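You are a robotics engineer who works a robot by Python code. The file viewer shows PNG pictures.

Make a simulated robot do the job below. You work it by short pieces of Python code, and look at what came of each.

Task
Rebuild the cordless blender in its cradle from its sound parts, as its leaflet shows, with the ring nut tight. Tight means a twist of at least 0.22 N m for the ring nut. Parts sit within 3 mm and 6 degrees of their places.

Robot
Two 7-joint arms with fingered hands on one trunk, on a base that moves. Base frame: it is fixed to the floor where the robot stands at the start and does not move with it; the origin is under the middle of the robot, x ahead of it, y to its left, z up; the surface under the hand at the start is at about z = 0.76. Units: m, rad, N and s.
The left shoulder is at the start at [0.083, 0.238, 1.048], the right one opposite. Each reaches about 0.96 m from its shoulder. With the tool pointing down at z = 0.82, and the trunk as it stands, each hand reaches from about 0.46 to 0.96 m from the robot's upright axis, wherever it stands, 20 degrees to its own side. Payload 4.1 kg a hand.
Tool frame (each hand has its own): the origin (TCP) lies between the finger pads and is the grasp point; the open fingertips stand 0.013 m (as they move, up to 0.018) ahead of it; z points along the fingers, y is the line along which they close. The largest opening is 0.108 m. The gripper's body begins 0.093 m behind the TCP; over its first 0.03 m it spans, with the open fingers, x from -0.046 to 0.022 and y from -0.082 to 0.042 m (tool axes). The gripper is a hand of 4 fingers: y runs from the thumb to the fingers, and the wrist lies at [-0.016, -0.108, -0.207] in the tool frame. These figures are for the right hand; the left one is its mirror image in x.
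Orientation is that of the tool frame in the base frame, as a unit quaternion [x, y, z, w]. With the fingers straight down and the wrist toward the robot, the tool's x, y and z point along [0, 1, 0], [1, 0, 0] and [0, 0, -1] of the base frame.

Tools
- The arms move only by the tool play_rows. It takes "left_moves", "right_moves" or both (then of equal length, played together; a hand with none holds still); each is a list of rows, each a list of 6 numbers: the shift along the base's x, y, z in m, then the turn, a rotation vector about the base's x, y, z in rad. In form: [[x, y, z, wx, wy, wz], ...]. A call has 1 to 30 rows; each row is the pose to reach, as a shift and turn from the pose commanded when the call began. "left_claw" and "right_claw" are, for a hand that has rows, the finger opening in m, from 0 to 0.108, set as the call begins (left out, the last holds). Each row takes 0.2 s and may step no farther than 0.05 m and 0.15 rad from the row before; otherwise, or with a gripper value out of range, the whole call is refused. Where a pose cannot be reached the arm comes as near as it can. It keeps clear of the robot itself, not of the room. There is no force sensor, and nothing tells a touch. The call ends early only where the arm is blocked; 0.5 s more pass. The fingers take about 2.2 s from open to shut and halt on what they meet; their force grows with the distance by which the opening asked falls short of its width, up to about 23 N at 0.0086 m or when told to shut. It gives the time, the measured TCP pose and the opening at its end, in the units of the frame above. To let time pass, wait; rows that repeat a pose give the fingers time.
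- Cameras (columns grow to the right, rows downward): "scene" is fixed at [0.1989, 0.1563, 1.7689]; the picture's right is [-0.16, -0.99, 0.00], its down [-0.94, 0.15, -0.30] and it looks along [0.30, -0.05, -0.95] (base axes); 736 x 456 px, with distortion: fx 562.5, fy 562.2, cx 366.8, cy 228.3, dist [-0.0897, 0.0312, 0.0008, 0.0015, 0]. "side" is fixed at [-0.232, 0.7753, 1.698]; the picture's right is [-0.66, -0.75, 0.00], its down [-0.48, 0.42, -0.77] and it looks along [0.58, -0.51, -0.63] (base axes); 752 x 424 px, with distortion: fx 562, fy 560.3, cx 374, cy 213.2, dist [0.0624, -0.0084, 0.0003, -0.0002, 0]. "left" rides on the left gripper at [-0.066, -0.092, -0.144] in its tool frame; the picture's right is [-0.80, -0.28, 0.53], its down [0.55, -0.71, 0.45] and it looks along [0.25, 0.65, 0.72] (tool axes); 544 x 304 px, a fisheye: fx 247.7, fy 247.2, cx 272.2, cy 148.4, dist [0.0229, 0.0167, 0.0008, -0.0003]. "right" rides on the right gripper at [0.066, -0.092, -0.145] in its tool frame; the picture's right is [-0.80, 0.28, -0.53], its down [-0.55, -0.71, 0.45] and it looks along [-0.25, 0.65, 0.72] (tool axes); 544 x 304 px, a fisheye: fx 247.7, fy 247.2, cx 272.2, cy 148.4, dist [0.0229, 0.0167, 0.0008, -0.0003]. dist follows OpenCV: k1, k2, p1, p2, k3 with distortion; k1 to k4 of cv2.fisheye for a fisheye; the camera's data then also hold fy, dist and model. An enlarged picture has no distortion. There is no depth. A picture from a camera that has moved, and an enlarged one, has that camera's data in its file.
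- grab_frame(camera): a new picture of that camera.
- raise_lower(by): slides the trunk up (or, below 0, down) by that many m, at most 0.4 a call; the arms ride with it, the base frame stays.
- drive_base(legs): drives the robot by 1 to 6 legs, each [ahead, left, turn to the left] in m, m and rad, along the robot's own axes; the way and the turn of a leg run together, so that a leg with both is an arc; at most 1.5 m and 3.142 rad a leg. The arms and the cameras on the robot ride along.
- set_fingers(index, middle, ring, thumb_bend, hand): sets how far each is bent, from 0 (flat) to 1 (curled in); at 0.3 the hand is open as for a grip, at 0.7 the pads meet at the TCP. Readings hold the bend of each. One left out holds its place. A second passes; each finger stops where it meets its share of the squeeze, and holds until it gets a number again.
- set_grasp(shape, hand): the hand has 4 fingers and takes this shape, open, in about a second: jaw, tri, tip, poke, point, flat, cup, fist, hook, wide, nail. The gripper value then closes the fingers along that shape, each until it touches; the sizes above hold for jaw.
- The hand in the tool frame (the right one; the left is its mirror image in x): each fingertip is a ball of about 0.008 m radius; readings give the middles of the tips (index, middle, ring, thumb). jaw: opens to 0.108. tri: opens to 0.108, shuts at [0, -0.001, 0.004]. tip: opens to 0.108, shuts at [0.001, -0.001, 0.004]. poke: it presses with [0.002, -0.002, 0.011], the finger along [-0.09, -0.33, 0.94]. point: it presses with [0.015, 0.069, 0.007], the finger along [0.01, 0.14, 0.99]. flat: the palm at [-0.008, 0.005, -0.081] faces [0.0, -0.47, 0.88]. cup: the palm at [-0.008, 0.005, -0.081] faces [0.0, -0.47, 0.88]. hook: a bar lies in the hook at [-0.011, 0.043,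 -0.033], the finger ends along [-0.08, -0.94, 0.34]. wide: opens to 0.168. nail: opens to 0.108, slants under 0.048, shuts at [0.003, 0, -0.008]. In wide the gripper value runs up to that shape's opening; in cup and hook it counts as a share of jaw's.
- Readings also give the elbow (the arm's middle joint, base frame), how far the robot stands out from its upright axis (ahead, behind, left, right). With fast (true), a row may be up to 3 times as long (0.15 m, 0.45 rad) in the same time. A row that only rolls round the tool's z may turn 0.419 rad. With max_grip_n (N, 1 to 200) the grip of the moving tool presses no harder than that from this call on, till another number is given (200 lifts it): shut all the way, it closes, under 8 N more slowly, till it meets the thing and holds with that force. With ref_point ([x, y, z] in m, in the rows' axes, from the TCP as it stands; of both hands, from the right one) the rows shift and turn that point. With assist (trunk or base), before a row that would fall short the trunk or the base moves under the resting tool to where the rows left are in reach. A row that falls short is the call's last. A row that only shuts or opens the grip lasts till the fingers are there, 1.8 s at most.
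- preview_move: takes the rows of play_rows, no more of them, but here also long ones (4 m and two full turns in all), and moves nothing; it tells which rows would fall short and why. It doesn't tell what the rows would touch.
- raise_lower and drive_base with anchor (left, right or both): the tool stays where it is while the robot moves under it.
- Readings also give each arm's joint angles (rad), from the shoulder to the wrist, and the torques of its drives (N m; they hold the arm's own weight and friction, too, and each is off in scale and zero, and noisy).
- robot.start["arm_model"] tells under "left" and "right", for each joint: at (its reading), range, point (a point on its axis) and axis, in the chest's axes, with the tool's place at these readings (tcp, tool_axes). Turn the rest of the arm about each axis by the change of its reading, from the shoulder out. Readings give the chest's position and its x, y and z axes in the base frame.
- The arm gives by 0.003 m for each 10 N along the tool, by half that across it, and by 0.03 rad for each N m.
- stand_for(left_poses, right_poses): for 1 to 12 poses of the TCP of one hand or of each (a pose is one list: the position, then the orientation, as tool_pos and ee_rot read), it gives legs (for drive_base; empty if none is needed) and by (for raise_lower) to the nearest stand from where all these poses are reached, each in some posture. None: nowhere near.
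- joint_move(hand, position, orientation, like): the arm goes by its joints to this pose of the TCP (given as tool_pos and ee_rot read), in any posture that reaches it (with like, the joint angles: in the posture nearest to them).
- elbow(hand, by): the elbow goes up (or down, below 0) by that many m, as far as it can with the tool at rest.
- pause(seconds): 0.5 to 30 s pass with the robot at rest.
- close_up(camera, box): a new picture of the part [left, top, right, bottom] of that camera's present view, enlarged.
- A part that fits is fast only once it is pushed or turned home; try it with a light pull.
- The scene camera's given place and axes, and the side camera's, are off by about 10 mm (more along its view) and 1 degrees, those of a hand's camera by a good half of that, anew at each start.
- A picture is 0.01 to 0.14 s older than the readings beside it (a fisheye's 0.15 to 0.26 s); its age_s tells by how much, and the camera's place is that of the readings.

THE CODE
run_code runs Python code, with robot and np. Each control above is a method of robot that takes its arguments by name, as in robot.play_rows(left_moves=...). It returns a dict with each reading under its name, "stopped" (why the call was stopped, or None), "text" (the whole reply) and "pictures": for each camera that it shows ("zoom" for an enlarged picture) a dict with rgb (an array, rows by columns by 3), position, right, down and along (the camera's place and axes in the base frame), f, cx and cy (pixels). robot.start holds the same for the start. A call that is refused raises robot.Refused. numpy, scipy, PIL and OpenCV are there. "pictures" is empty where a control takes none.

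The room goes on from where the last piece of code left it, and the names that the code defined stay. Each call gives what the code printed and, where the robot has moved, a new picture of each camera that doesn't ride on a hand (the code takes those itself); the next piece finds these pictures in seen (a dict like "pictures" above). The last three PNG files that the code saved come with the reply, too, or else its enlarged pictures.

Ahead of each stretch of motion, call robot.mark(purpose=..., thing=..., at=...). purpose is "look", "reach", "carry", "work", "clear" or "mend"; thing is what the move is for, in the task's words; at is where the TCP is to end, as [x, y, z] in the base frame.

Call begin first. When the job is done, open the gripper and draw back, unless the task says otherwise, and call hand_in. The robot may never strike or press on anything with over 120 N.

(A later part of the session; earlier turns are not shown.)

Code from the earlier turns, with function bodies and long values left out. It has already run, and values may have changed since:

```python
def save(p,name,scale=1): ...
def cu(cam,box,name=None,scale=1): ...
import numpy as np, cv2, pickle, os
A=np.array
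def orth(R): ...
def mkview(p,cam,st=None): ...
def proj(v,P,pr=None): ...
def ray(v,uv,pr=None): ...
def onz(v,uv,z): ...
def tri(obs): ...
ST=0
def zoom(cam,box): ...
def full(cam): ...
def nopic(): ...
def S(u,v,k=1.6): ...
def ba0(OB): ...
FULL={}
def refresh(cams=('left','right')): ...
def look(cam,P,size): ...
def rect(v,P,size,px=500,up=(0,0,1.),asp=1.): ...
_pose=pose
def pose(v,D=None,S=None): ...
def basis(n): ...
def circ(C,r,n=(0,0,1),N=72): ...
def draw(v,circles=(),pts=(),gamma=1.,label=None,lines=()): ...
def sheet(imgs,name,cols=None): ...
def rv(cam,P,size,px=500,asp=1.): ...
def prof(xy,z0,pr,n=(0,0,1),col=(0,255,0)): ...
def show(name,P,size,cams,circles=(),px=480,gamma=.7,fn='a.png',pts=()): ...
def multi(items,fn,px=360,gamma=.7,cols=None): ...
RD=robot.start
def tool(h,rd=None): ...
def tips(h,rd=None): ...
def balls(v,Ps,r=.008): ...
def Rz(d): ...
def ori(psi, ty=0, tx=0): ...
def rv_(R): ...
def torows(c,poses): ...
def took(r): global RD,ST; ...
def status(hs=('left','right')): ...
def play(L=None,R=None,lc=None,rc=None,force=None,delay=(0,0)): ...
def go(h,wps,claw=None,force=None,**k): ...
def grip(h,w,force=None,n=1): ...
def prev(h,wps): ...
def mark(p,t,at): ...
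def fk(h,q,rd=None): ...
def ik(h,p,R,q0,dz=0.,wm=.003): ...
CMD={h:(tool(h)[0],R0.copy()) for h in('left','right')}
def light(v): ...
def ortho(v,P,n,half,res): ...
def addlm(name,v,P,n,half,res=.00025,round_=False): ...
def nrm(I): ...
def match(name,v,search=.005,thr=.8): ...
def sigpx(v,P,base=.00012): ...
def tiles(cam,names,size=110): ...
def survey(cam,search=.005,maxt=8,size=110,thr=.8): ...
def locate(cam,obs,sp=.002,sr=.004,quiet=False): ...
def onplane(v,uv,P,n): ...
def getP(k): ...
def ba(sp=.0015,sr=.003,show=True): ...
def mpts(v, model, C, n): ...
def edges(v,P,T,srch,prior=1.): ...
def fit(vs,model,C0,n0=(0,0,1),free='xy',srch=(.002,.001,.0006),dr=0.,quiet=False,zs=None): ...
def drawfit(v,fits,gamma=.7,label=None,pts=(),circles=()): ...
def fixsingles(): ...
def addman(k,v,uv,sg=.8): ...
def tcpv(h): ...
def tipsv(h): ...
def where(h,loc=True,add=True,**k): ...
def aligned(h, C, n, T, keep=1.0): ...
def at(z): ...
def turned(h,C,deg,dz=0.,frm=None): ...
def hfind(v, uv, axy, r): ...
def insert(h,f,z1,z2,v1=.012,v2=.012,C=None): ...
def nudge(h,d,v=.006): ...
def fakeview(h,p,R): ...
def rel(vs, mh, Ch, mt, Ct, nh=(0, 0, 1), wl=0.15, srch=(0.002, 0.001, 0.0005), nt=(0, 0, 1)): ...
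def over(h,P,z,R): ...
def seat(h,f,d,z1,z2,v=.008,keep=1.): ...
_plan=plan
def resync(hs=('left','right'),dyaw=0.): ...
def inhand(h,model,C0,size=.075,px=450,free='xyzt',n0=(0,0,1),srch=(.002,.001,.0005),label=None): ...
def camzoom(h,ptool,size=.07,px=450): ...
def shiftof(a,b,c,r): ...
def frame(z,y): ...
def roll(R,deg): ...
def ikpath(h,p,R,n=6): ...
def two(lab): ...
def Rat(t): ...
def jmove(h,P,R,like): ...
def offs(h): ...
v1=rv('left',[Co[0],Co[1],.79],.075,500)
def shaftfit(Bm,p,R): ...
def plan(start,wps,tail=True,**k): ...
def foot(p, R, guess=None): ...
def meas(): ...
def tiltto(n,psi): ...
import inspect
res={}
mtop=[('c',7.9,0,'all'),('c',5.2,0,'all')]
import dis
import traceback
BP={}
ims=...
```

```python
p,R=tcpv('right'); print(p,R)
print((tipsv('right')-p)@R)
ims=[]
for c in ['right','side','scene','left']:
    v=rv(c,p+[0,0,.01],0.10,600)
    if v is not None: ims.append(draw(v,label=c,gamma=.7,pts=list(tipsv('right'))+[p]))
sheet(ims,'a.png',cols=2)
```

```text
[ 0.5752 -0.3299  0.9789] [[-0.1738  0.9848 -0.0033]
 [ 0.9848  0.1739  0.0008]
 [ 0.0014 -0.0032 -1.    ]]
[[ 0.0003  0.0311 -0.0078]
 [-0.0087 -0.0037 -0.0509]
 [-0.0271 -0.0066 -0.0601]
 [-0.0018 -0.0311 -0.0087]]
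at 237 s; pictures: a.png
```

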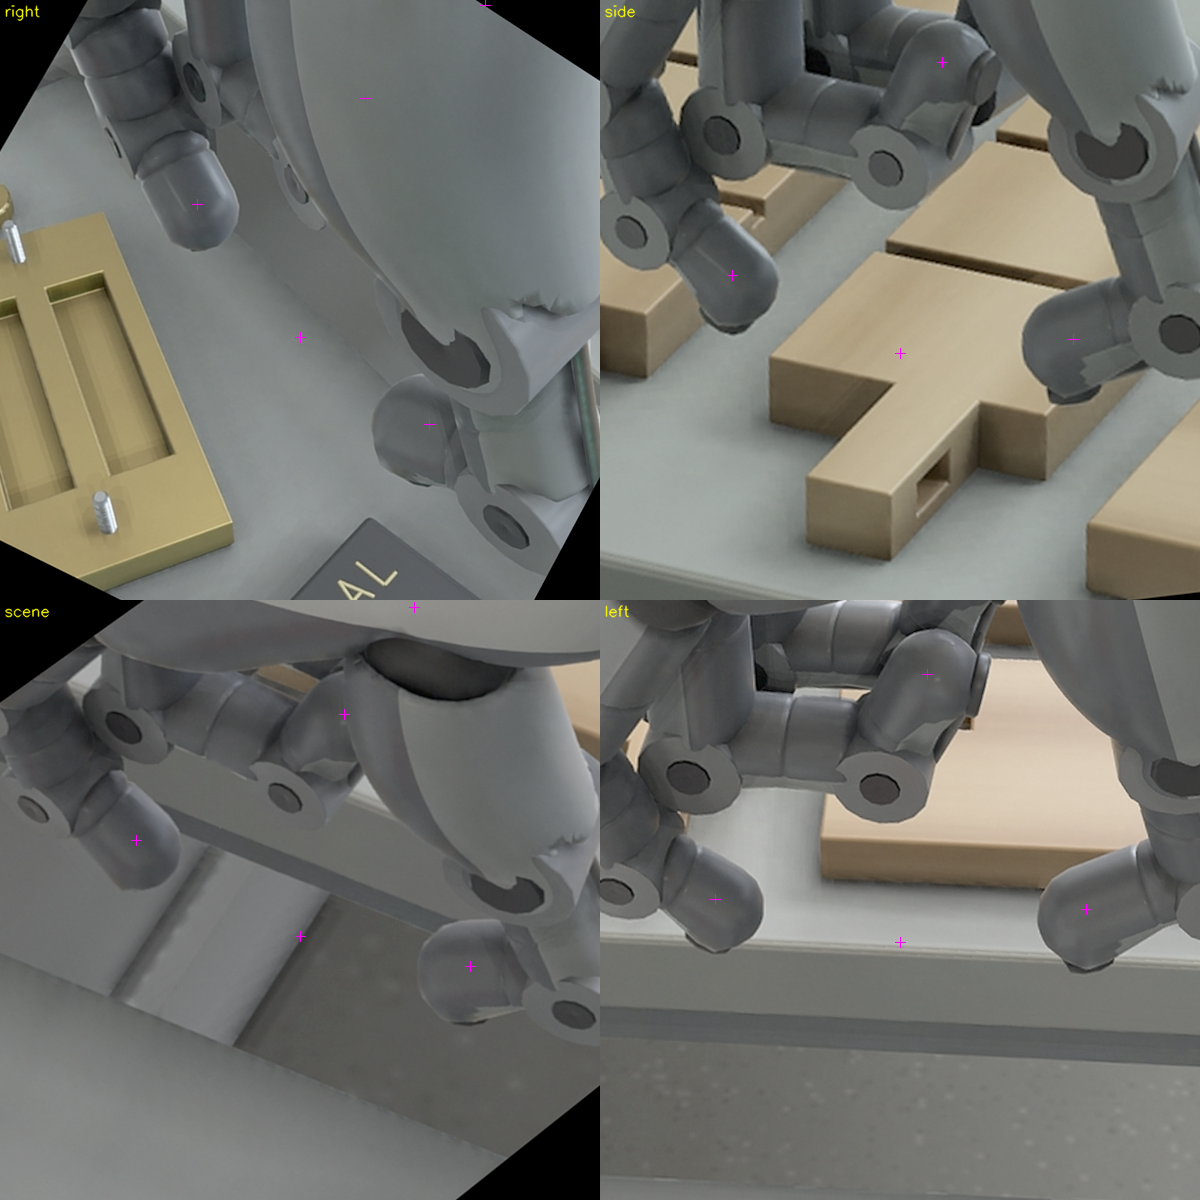

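```python
ims=[];vv={}
for c in ['right','scene']:
    vv[c]=rv(c,[0.53,0.03,0.775],0.2,700); ims.append(draw(vv[c],label=c,gamma=.8))
sheet(ims,'a.png',cols=2)
```

```text
at 237 s; pictures: a.png
```

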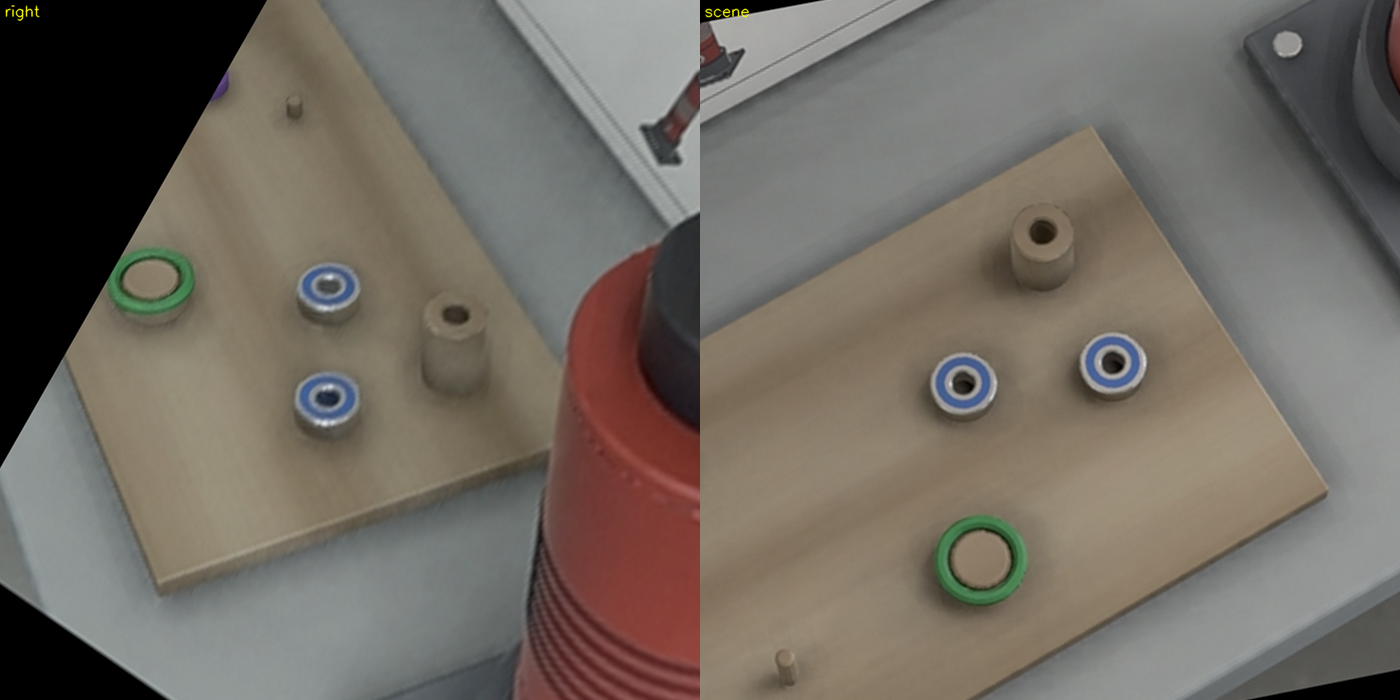

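```python
S_=tri([(vv['right'],(455,315)),(vv['scene'],(342,231))]); print(S_)
SOCK=S_[0]
for k in BP:
    for psi in (-20,-40,-60,-80):
        R=ori(psi); print(k,psi,'sock',np.round((SOCK-BP[k])@R*1e3),'other',np.round((BP['b1' if k=='b2' else 'b2']-BP[k])@R*1e3),'oring',np.round((A([.4773,.0691,.776])-BP[k])@R*1e3))
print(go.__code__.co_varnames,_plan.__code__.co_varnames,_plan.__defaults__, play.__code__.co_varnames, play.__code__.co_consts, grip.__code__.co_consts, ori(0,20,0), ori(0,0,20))
print(CMD)
```

```text
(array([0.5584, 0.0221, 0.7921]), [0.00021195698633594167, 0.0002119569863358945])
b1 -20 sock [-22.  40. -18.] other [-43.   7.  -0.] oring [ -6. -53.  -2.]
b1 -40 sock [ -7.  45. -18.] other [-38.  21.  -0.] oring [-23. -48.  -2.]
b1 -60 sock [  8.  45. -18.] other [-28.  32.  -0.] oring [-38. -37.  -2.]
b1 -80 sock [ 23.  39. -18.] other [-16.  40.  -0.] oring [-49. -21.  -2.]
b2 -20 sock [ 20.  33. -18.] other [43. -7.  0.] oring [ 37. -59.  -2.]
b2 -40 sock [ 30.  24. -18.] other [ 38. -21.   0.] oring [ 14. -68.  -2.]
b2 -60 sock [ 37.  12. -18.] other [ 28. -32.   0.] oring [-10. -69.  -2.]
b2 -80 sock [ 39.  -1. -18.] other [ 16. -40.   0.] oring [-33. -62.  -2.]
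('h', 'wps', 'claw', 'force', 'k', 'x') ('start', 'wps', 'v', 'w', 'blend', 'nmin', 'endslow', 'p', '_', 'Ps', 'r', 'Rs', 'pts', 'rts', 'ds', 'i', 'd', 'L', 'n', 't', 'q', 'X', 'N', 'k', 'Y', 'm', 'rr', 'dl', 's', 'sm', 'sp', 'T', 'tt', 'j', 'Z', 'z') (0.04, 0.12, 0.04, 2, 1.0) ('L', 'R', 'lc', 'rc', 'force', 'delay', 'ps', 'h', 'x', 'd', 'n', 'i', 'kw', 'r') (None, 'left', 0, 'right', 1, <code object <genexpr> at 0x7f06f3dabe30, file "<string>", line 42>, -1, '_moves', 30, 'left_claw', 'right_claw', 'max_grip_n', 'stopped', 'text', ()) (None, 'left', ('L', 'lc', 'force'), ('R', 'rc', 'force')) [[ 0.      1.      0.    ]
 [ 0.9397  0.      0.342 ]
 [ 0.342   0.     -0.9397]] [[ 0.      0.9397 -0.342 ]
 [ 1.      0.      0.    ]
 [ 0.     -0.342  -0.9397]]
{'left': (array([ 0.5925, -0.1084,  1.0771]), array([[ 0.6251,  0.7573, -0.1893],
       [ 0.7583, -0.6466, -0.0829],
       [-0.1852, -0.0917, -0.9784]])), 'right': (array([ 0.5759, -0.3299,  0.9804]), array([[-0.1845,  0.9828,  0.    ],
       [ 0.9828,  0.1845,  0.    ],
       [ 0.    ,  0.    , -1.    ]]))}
at 237 s; pictures: none, as the robot has not moved
```

```python
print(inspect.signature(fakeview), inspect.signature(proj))
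for dz in (0,.04,.06,.08,.10):
    v=fakeview('right',CMD['right'][0]+[0,0,dz],CMD['right'][1])
    print(dz,np.round(proj(v,A([at(1.12),at(1.09),at(1.04),at(.965),at(.93)]))).tolist(), pose(v)[0])
R50=ori(-50)
NX={'left':A([-0.0012,0,0]),'right':A([0.0012,0,0])}
def overn(h,P,z,R): return A([P[0],P[1],z])-offs(h)-R@NX[h]
hov=overn('left',BP['b2'],0.790,R50)
wps=[(A([0.590,-0.06,1.06]),ori(-42)),(A([0.535,0.010,0.88]),R50),(hov,R50)]
print(prev('left',wps))
for psi in (25,-100): print(psi,prev('left',wps+[(overn('left',BP['b1'],0.768,ori(psi)),ori(psi))]))
```

```text
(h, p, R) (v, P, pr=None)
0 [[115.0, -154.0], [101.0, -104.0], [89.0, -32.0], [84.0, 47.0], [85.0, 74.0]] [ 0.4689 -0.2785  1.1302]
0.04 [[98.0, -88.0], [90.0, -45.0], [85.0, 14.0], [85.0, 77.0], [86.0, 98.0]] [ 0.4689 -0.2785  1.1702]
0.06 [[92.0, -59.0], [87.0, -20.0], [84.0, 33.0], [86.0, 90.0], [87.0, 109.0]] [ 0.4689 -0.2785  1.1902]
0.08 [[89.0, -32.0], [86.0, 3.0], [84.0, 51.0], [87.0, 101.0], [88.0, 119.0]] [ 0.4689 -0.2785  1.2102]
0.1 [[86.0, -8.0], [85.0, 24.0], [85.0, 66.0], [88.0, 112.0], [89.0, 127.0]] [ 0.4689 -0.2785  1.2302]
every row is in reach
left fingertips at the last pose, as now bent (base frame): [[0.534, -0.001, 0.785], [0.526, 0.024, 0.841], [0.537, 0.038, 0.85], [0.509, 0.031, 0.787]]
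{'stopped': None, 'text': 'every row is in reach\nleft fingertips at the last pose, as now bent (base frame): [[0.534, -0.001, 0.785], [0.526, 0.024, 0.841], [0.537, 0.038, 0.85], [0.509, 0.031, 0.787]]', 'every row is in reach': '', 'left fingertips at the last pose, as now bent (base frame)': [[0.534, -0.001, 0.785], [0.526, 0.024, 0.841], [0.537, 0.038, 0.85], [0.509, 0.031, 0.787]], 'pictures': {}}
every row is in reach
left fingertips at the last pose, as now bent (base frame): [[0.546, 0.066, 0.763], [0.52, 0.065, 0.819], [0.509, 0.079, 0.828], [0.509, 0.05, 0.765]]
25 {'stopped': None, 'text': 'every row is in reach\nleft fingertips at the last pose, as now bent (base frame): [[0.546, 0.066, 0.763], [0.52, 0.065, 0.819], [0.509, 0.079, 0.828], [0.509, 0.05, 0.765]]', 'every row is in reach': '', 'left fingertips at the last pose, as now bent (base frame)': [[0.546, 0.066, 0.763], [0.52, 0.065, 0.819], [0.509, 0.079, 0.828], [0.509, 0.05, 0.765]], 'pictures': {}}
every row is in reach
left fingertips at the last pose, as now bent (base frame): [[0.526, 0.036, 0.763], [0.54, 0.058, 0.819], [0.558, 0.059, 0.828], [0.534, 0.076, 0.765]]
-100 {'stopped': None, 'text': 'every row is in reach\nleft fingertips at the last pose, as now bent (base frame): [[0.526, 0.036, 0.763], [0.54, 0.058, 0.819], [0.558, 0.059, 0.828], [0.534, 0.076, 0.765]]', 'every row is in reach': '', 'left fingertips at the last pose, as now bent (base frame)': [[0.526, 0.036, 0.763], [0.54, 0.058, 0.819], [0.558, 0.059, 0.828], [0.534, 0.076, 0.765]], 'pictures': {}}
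at 237 s; pictures: scene, side
```

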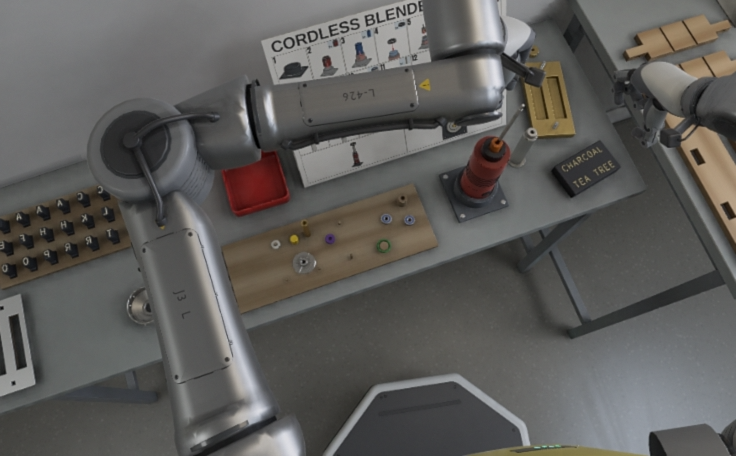

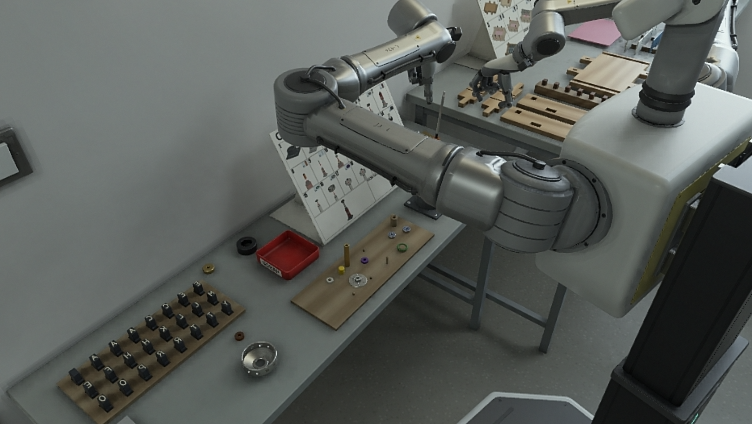

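```python
mark('reach','bearing',overn('left',BP['b2'],0.768,R50))
took(robot.set_grasp(shape='nail',hand='left'))
L=plan(CMD['left'],wps)
Rr=plan(CMD['right'],[(CMD['right'][0]+[0,0,.08],CMD['right'][1])],v=.02)
play(L,Rr,lc=0.030,force=5)
status()
refresh(['left','right'])
p,R=where('left'); print(p,p-CMD['left'][0])
tp=tipsv('left'); print('tips tool',np.round((tp-p)@R*1e3,1))
v=rv('left',BP['b2']+[0,0,.005],0.08,700)
f=fit([v],mtop,BP['b2'],free='xy'); 
print('bearing in tool',np.round((f[0]-p)@R*1e3,1))
sheet([drawfit(v,[f],pts=list(tp)+[p])],'a.png')
```

```text
left pos [0.5214 0.0147 0.7902] err mm [-0.6  0.5 -0.5] rot err deg [ 0.12 -0.32 -0.38] w 0.0308 q [ 0.96  0.76 -1.51  2.06  0.46 -0.87  0.93]
right pos [ 0.5747 -0.3279  1.0601] err mm [-1.2  2.  -0.3] rot err deg [ 0.06  0.25 -0.65] w 0.0458 q [ 1.44  1.59 -1.37  1.93 -1.69  0.91 -2.54]
locate ('left', 101) n 15 in 15 med 0.39 corr mm [-0.1 -0.3 -1. ] deg [-0.03 -0.08  0.03] sd mm [0.29 0.55 0.53]
left vis [0.5218 0.0148 0.7896] vis-cmd [-0.2  0.6 -1.1] [ 0.03 -0.37 -0.26] read-cmd [-0.6  0.5 -0.5] [ 0.12 -0.32 -0.38] w 0.0308
[0.5218 0.0148 0.7896] [-0.0002  0.0006 -0.0011]
tips tool [[ -1.1  22.1  -8.7]
 [  9.7  -4.5 -50.9]
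 [ 27.   -7.  -59.7]
 [  0.  -23.8  -9.2]]
fit [0.5206 0.0144 0.7743] tilt deg [ 0. -0.] ['left 100%'] 
bearing in tool [-1.4 -0.5 15.3]
at 242 s; pictures: scene, side, a.png
```

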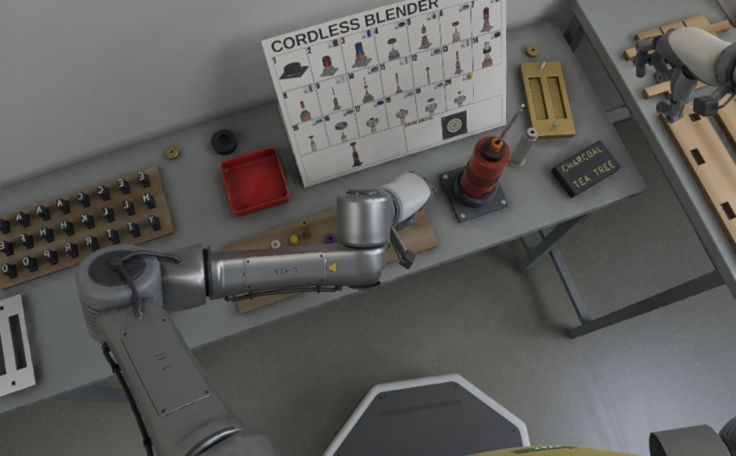

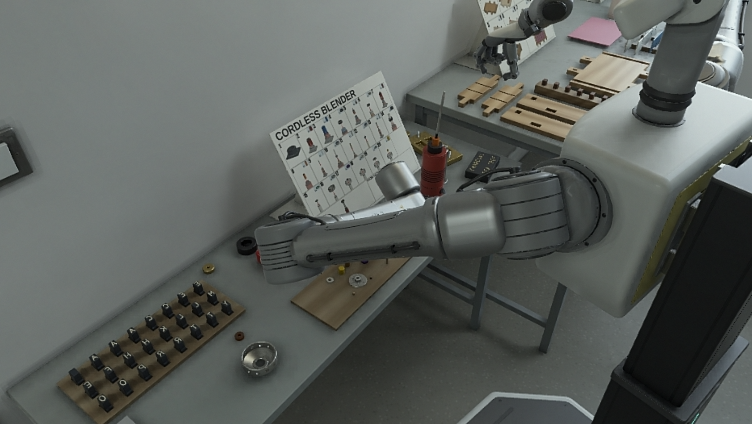

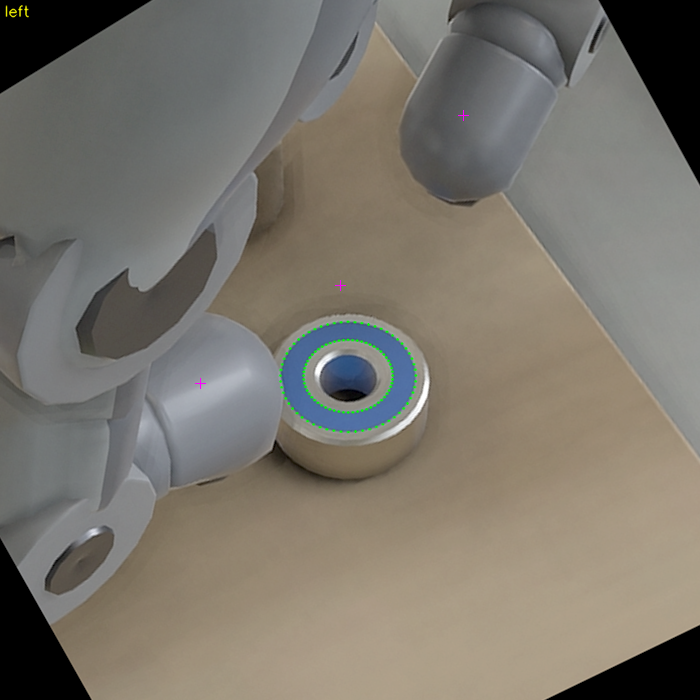

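```python
import cv2
from PIL import Image
def zoom(cam,box): return robot.close_up(camera=cam,box=box)['pictures']['zoom']['rgb']
a=[zoom('scene',[320,55,420,117]),zoom('scene',[405,40,505,102]),zoom('scene',[285,100,385,162]),zoom('scene',[380,80,480,142])]
sheet([np.asarray(x) for x in a],'a.png',cols=2)
```

```text
at 242 s; pictures: a.png
```

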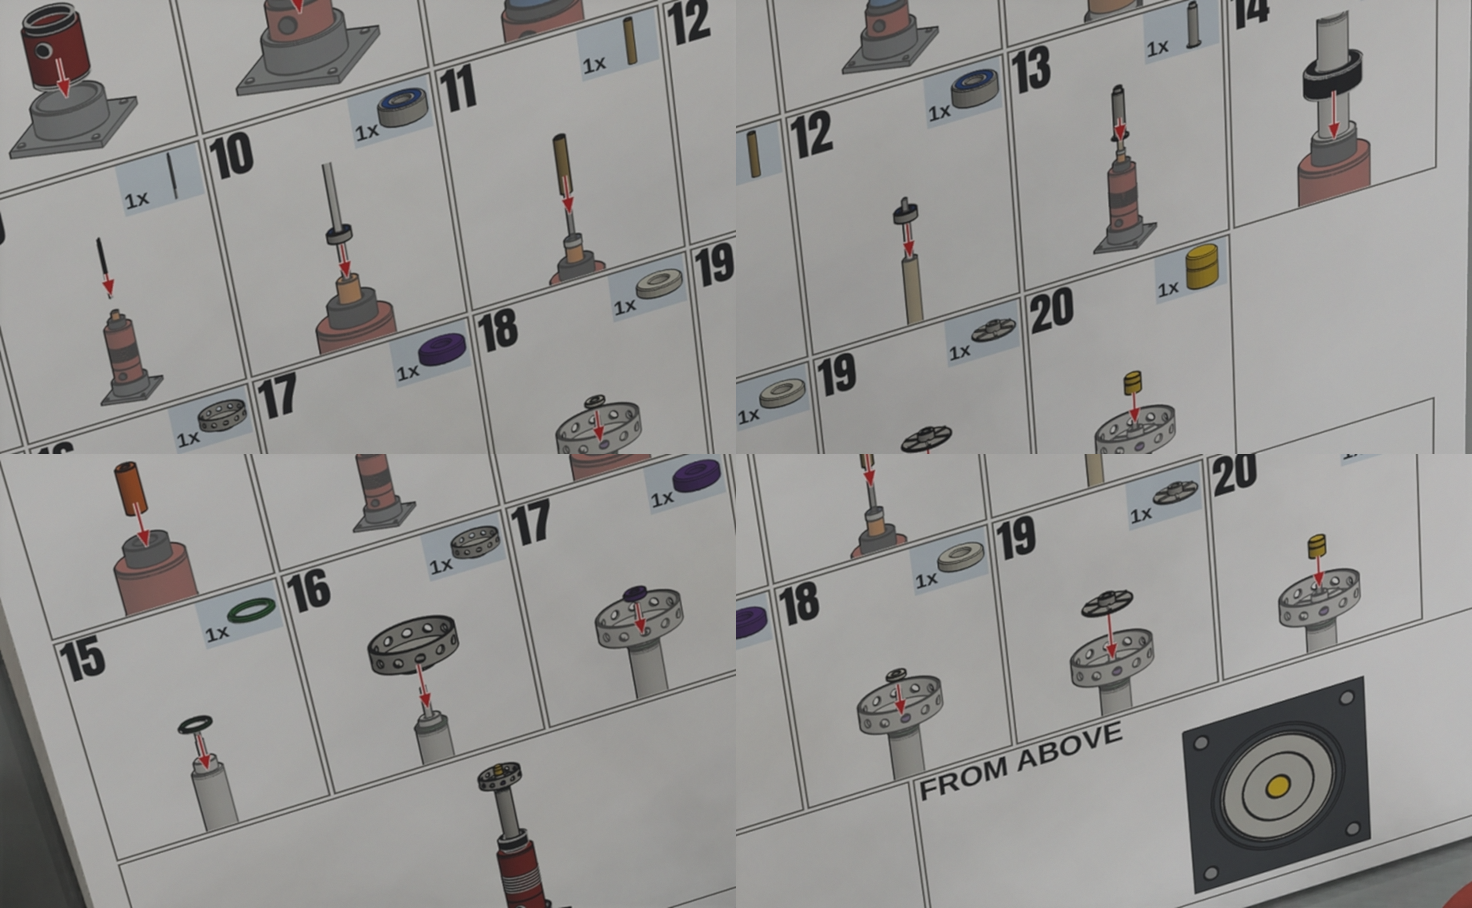

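```python
def tq(h): return A(RD[h+'_joint torques'])
t0=tq('left')
nudge('left',[0,0,-0.0217],v=.012)
print('dtq',np.round(tq('left')-t0,2))
refresh(['left']); p,R=where('left')
v0=rv('left',BP['b2']+[0,0,-.002],0.07,600)
v1=rv('right',BP['b2']+[0,0,-.002],0.07,600)
f=fit([v0],mtop,BP['b2'],free='xy'); print('bearing in tool',np.round((f[0]-p)@R*1e3,1))
sheet([drawfit(v0,[f])]+([draw(v1,gamma=.7)] if v1 is not None else []),'a.png'); nopic()
```

```text
dtq [-1.04 -0.51 -0.05  0.53  0.05 -0.01  0.01]
Traceback (most recent call last):
  File "code117", line 5, in <module>
    refresh(['left']); p,R=where('left')
                           ~~~~~^^^^^^^^
IndexError: only integers, slices (`:`), ellipsis (`...`), numpy.newaxis (`None`) and integer or boolean arrays are valid indices
at 243 s; pictures: scene, side, 1426_zoom.png
```

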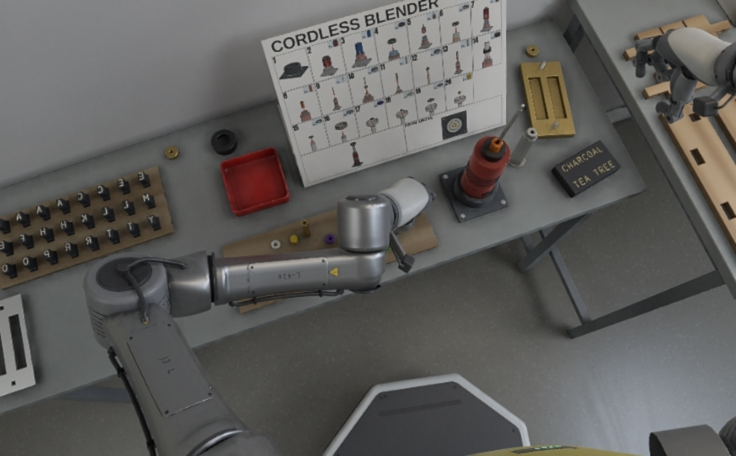

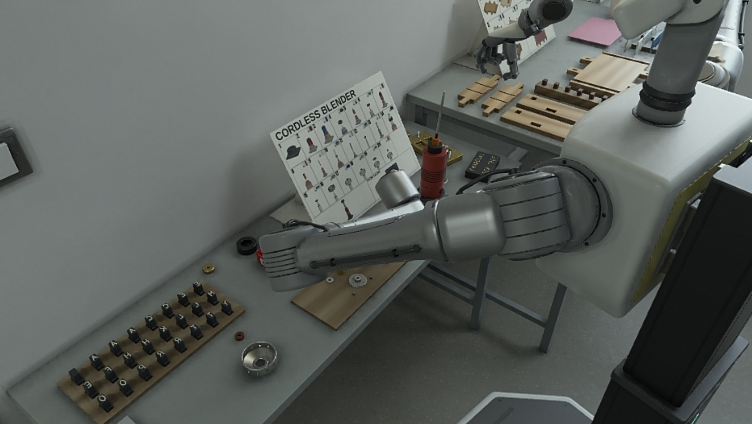

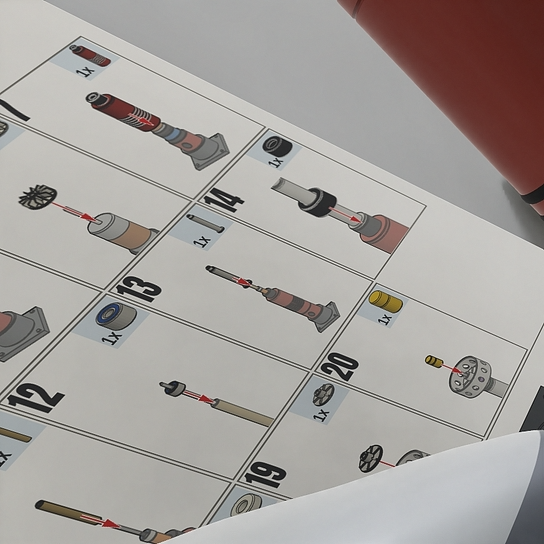

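```python
import types
fs={k:v for k,v in globals().items() if isinstance(v,types.FunctionType)}
print(sorted(fs))
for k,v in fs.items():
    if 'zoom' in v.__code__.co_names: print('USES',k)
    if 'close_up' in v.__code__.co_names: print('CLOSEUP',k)
dis.dis(look)
```

```text
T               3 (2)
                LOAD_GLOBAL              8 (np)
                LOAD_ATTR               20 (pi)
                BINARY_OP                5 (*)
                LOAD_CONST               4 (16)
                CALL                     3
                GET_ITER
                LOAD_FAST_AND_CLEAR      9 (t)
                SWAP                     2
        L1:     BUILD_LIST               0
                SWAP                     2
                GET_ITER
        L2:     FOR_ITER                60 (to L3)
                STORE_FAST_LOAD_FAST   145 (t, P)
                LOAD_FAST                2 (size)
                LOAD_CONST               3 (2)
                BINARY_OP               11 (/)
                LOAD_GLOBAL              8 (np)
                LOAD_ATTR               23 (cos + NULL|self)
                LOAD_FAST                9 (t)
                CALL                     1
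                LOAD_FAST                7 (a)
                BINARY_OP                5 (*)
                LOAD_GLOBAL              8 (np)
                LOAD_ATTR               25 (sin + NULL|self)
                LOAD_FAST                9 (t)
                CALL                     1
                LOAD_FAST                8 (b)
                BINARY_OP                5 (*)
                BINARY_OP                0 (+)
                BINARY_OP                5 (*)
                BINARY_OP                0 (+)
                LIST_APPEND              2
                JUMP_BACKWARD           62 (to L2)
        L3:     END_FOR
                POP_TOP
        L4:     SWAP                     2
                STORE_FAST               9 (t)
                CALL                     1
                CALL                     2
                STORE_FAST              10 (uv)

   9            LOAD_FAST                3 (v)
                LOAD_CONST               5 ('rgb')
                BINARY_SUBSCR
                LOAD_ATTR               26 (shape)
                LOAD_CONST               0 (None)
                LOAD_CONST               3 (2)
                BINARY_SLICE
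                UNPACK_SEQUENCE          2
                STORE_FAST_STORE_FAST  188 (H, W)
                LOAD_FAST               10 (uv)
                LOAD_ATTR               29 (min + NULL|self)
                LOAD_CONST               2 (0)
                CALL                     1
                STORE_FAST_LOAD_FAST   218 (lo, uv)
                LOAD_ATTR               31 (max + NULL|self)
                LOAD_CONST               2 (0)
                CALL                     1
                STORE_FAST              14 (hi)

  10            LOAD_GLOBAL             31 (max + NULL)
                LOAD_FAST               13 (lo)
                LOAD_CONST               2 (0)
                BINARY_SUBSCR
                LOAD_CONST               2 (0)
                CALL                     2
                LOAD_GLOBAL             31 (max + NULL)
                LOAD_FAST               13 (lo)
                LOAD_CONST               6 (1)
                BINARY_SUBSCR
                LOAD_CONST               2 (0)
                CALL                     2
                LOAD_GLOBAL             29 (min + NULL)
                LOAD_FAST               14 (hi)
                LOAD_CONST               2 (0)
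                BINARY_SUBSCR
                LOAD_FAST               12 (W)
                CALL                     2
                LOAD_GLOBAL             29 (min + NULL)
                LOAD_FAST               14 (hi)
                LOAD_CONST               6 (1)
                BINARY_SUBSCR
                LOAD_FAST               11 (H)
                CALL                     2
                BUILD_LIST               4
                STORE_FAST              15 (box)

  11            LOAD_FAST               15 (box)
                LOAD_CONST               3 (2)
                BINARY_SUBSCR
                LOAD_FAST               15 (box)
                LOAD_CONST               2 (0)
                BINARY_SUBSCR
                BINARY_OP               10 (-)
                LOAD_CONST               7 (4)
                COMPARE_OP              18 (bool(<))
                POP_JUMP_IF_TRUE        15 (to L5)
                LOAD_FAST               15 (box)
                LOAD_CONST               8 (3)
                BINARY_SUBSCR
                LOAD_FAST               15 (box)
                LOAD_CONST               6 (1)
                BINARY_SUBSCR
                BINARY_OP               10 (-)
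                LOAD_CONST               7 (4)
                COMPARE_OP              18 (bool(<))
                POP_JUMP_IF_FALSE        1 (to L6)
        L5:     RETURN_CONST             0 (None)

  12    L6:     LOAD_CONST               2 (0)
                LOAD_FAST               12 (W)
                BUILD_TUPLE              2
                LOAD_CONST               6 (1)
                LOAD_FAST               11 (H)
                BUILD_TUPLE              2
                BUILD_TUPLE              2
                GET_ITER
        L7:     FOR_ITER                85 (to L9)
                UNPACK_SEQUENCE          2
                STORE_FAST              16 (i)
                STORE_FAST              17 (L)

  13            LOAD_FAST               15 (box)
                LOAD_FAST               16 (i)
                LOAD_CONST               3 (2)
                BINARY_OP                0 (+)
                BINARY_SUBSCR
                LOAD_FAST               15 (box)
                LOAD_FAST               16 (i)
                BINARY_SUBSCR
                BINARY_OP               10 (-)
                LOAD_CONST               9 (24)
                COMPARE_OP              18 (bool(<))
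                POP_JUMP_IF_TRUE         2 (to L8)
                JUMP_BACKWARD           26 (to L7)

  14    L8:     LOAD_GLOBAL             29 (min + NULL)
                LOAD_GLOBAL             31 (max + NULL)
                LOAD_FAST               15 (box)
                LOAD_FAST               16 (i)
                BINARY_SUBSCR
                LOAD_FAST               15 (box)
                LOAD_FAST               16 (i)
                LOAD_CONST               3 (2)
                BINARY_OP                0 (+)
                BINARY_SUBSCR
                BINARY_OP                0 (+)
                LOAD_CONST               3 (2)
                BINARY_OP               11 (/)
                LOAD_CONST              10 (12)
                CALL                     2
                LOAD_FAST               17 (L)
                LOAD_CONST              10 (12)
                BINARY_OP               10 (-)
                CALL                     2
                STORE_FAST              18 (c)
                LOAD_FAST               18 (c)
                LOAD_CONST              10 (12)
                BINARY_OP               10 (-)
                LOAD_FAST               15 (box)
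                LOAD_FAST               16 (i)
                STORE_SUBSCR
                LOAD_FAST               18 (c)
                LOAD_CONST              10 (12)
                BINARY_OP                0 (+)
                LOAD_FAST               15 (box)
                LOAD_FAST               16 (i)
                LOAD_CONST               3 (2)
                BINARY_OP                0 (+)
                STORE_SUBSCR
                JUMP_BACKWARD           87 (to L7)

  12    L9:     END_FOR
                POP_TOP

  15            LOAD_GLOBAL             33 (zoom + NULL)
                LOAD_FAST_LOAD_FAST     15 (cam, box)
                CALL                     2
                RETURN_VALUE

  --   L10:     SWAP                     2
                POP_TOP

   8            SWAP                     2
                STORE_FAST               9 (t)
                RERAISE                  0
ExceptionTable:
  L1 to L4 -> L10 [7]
at 243 s; pictures: none, as the robot has not moved
```

```python
print(sorted(fs))
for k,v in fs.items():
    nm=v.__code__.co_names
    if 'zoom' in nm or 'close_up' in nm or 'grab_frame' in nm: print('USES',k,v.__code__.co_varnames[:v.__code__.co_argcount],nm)
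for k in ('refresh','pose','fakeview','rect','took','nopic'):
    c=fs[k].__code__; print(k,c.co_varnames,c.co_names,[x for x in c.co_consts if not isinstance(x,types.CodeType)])
```

```text
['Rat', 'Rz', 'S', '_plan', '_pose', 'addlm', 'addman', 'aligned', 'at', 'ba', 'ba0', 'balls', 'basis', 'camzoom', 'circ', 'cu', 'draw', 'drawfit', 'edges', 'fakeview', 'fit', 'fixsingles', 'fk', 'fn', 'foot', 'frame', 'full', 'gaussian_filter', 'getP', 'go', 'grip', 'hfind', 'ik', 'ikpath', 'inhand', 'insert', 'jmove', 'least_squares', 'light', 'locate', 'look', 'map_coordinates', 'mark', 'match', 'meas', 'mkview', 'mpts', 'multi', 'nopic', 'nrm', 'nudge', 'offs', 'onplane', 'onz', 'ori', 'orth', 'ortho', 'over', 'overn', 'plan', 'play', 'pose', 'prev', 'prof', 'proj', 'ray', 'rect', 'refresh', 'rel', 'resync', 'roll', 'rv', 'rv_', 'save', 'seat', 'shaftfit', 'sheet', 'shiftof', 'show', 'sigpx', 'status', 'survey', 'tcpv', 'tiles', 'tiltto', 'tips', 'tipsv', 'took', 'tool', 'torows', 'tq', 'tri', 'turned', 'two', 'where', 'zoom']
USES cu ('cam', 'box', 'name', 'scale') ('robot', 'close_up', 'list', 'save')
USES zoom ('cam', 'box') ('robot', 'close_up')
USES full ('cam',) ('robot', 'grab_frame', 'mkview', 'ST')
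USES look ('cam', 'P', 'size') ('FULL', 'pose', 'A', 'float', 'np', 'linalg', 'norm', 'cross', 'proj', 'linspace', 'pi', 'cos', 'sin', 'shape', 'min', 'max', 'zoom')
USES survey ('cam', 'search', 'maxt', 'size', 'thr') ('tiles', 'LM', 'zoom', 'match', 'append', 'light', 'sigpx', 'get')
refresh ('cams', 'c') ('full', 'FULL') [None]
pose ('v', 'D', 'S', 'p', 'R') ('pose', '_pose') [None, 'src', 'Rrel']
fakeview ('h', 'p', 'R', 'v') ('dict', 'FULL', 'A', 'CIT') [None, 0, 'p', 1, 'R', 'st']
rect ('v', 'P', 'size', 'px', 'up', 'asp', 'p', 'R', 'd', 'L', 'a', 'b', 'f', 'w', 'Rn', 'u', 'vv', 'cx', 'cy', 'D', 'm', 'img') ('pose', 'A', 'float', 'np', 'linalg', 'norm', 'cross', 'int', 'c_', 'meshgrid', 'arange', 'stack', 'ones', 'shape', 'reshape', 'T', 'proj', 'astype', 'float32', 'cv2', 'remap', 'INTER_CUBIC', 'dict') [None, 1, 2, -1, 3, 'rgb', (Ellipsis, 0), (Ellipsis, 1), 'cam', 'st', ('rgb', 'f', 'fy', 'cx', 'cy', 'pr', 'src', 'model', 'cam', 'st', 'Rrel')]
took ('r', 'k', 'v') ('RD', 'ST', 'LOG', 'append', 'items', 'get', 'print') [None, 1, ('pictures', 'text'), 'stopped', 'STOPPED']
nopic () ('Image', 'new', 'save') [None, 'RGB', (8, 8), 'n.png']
at 243 s; pictures: none, as the robot has not moved
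```

```python
dis.dis(full)
c=mkview.__code__; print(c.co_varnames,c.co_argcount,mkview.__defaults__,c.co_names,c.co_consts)
c=_pose.__code__; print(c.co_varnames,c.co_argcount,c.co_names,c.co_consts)
print(FULL['left'].keys())
dis.dis(mkview)
```

```text
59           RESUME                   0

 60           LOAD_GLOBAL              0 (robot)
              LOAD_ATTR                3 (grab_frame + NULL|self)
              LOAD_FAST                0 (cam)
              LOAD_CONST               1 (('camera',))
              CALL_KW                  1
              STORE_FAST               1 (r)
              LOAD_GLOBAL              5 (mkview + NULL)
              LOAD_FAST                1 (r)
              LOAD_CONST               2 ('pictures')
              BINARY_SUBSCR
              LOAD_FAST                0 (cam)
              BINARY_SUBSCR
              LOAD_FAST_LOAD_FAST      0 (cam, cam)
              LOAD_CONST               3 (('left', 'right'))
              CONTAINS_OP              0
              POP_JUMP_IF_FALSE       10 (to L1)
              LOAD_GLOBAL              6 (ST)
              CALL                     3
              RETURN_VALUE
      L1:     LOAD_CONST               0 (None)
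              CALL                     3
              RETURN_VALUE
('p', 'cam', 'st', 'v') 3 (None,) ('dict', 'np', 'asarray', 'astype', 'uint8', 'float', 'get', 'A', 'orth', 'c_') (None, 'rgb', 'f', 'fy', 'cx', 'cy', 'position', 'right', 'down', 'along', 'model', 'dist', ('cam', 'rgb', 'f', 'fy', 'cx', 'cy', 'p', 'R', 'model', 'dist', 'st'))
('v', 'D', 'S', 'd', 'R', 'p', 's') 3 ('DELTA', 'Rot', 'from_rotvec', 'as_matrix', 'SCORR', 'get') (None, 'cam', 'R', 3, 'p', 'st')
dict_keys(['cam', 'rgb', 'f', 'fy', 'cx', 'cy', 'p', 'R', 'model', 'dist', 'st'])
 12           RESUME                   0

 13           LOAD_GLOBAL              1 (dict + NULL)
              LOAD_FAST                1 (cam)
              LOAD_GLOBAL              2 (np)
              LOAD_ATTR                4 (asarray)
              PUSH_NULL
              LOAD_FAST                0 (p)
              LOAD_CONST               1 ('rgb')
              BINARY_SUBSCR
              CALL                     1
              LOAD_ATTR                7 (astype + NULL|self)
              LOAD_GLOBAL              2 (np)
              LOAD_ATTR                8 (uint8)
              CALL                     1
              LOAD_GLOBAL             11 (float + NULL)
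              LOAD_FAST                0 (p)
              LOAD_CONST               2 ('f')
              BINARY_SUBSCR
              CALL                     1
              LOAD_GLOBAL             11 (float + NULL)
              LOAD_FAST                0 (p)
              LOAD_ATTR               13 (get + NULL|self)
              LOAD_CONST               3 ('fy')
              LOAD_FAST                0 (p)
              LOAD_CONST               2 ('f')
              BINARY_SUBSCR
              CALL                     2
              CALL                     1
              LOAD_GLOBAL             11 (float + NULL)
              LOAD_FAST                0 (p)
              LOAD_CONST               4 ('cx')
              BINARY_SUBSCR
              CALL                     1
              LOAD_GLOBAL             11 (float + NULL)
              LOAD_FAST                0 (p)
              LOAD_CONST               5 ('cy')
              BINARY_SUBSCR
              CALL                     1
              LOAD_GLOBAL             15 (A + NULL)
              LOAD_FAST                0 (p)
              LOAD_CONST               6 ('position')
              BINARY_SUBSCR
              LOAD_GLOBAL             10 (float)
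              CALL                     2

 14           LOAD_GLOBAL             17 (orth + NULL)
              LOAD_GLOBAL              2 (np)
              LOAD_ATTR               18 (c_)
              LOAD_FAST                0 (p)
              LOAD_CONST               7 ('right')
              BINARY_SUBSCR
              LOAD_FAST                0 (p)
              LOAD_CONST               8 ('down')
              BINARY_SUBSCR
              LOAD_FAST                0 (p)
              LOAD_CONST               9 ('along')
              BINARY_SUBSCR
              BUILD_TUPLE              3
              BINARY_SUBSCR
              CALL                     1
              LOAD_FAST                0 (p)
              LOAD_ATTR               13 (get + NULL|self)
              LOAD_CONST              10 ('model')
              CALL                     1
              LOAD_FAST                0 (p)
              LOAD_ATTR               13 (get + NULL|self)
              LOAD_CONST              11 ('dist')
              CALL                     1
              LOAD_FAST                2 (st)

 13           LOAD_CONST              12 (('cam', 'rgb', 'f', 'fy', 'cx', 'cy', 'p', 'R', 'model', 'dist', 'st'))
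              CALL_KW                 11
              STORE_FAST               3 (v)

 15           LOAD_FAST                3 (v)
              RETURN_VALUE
at 243 s; pictures: none, as the robot has not moved
```

```python
def zoom(cam,box):
    r=robot.close_up(camera=cam,box=[int(round(float(x))) for x in box])
    return mkview(r['pictures']['zoom'],cam,ST if cam in ('left','right') else None)
HELP=dict((k,v) for k,v in globals().items() if isinstance(v,types.FunctionType))
refresh(['left']); p,R=where('left')
v0=rv('left',BP['b2']+[0,0,-.002],0.07,600)
v1=rv('right',BP['b2']+[0,0,-.002],0.07,600)
f=fit([v0],mtop,BP['b2'],free='xy'); print('bearing in tool',np.round((f[0]-p)@R*1e3,1))
sheet([drawfit(v0,[f])]+([draw(v1,gamma=.7)] if v1 is not None else []),'a.png')
```

```text
locate ('left', 102) n 13 in 13 med 0.30 corr mm [-0.3 -1.  -0.3] deg [-0.03  0.01  0.03] sd mm [0.36 0.6  0.54]
left vis [0.5207 0.0149 0.7689] vis-cmd [-1.3  0.7 -0.1] [ 0.01 -0.26 -0.25] read-cmd [-1.2  0.1  0.7] [ 0.12 -0.32 -0.38] w 0.0308
fit [0.5204 0.0143 0.7743] tilt deg [ 0. -0.] ['left 100%'] 
bearing in tool [-0.6  0.3 -5.4]
at 243 s; pictures: a.png
```

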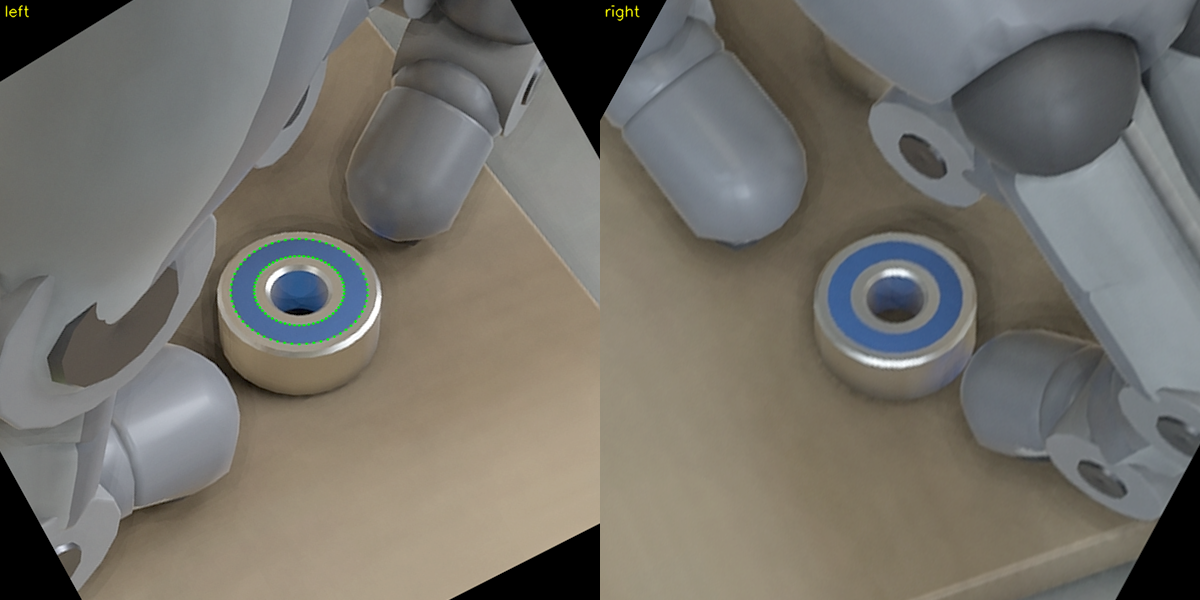

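```python
grip('left',0.0,force=5,n=6)
print(RD['left_opening'] if 'left_opening' in RD else [k for k in RD])
status(['left'])
refresh(['left']); p,R=where('left')
v0=rv('left',BP['b2']+[0,0,-.002],0.06,600)
v1=rv('right',BP['b2']+[0,0,-.002],0.06,600)
f=fit([v0,v1],mtop,BP['b2'],free='xyzt'); print('bearing in tool',np.round((f[0]-p)@R*1e3,1))
print('tips tool',np.round((tipsv('left')-p)@R*1e3,1))
sheet([drawfit(v0,[f]),drawfit(v1,[f])],'a.png')
```

```text
['stopped', 'text', 't', 'left_tool_pos', 'left_ee_rot', 'left_width', 'left_shape', 'left_bend', 'left_fingertips', 'left_joint angles', 'left_joint torques', 'left_elbow', 'right_tool_pos', 'right_ee_rot', 'right_width', 'right_shape', 'right_bend', 'right_fingertips', 'right_joint angles', 'right_joint torques', 'right_elbow', "left joints allow a turn about the tool's z of", 'trunk travel left (down, up)', 'robot x, y, heading', 'stands out', 'chest position', 'chest axes', 'pictures']
left pos [0.5208 0.0144 0.7701] err mm [-1.2  0.2  1.1] rot err deg [ 0.12 -0.32 -0.38] w 0.0139 q [ 0.93  0.74 -1.52  2.01  0.43 -0.84  0.92]
locate ('left', 103) n 13 in 13 med 0.33 corr mm [-0.3 -1.  -0.5] deg [-0.04 -0.02  0.02] sd mm [0.36 0.6  0.54]
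left vis [0.5209 0.0151 0.7692] vis-cmd [-1.2  0.8  0.2] [ 0.02 -0.3  -0.24] read-cmd [-1.2  0.2  1.1] [ 0.12 -0.32 -0.38] w 0.0139
fit [0.5191 0.0144 0.7746] tilt deg [  2.52 -14.55] ['left 53%', 'right 55%'] 
bearing in tool [-1.7 -0.6 -5.4]
tips tool [[ -1.6  13.5  -7.5]
 [  8.7  -2.8 -61.1]
 [ 27.1  -6.3 -68.9]
 [ -0.4 -14.7  -9.2]]
at 245 s; pictures: scene, side, a.png
```

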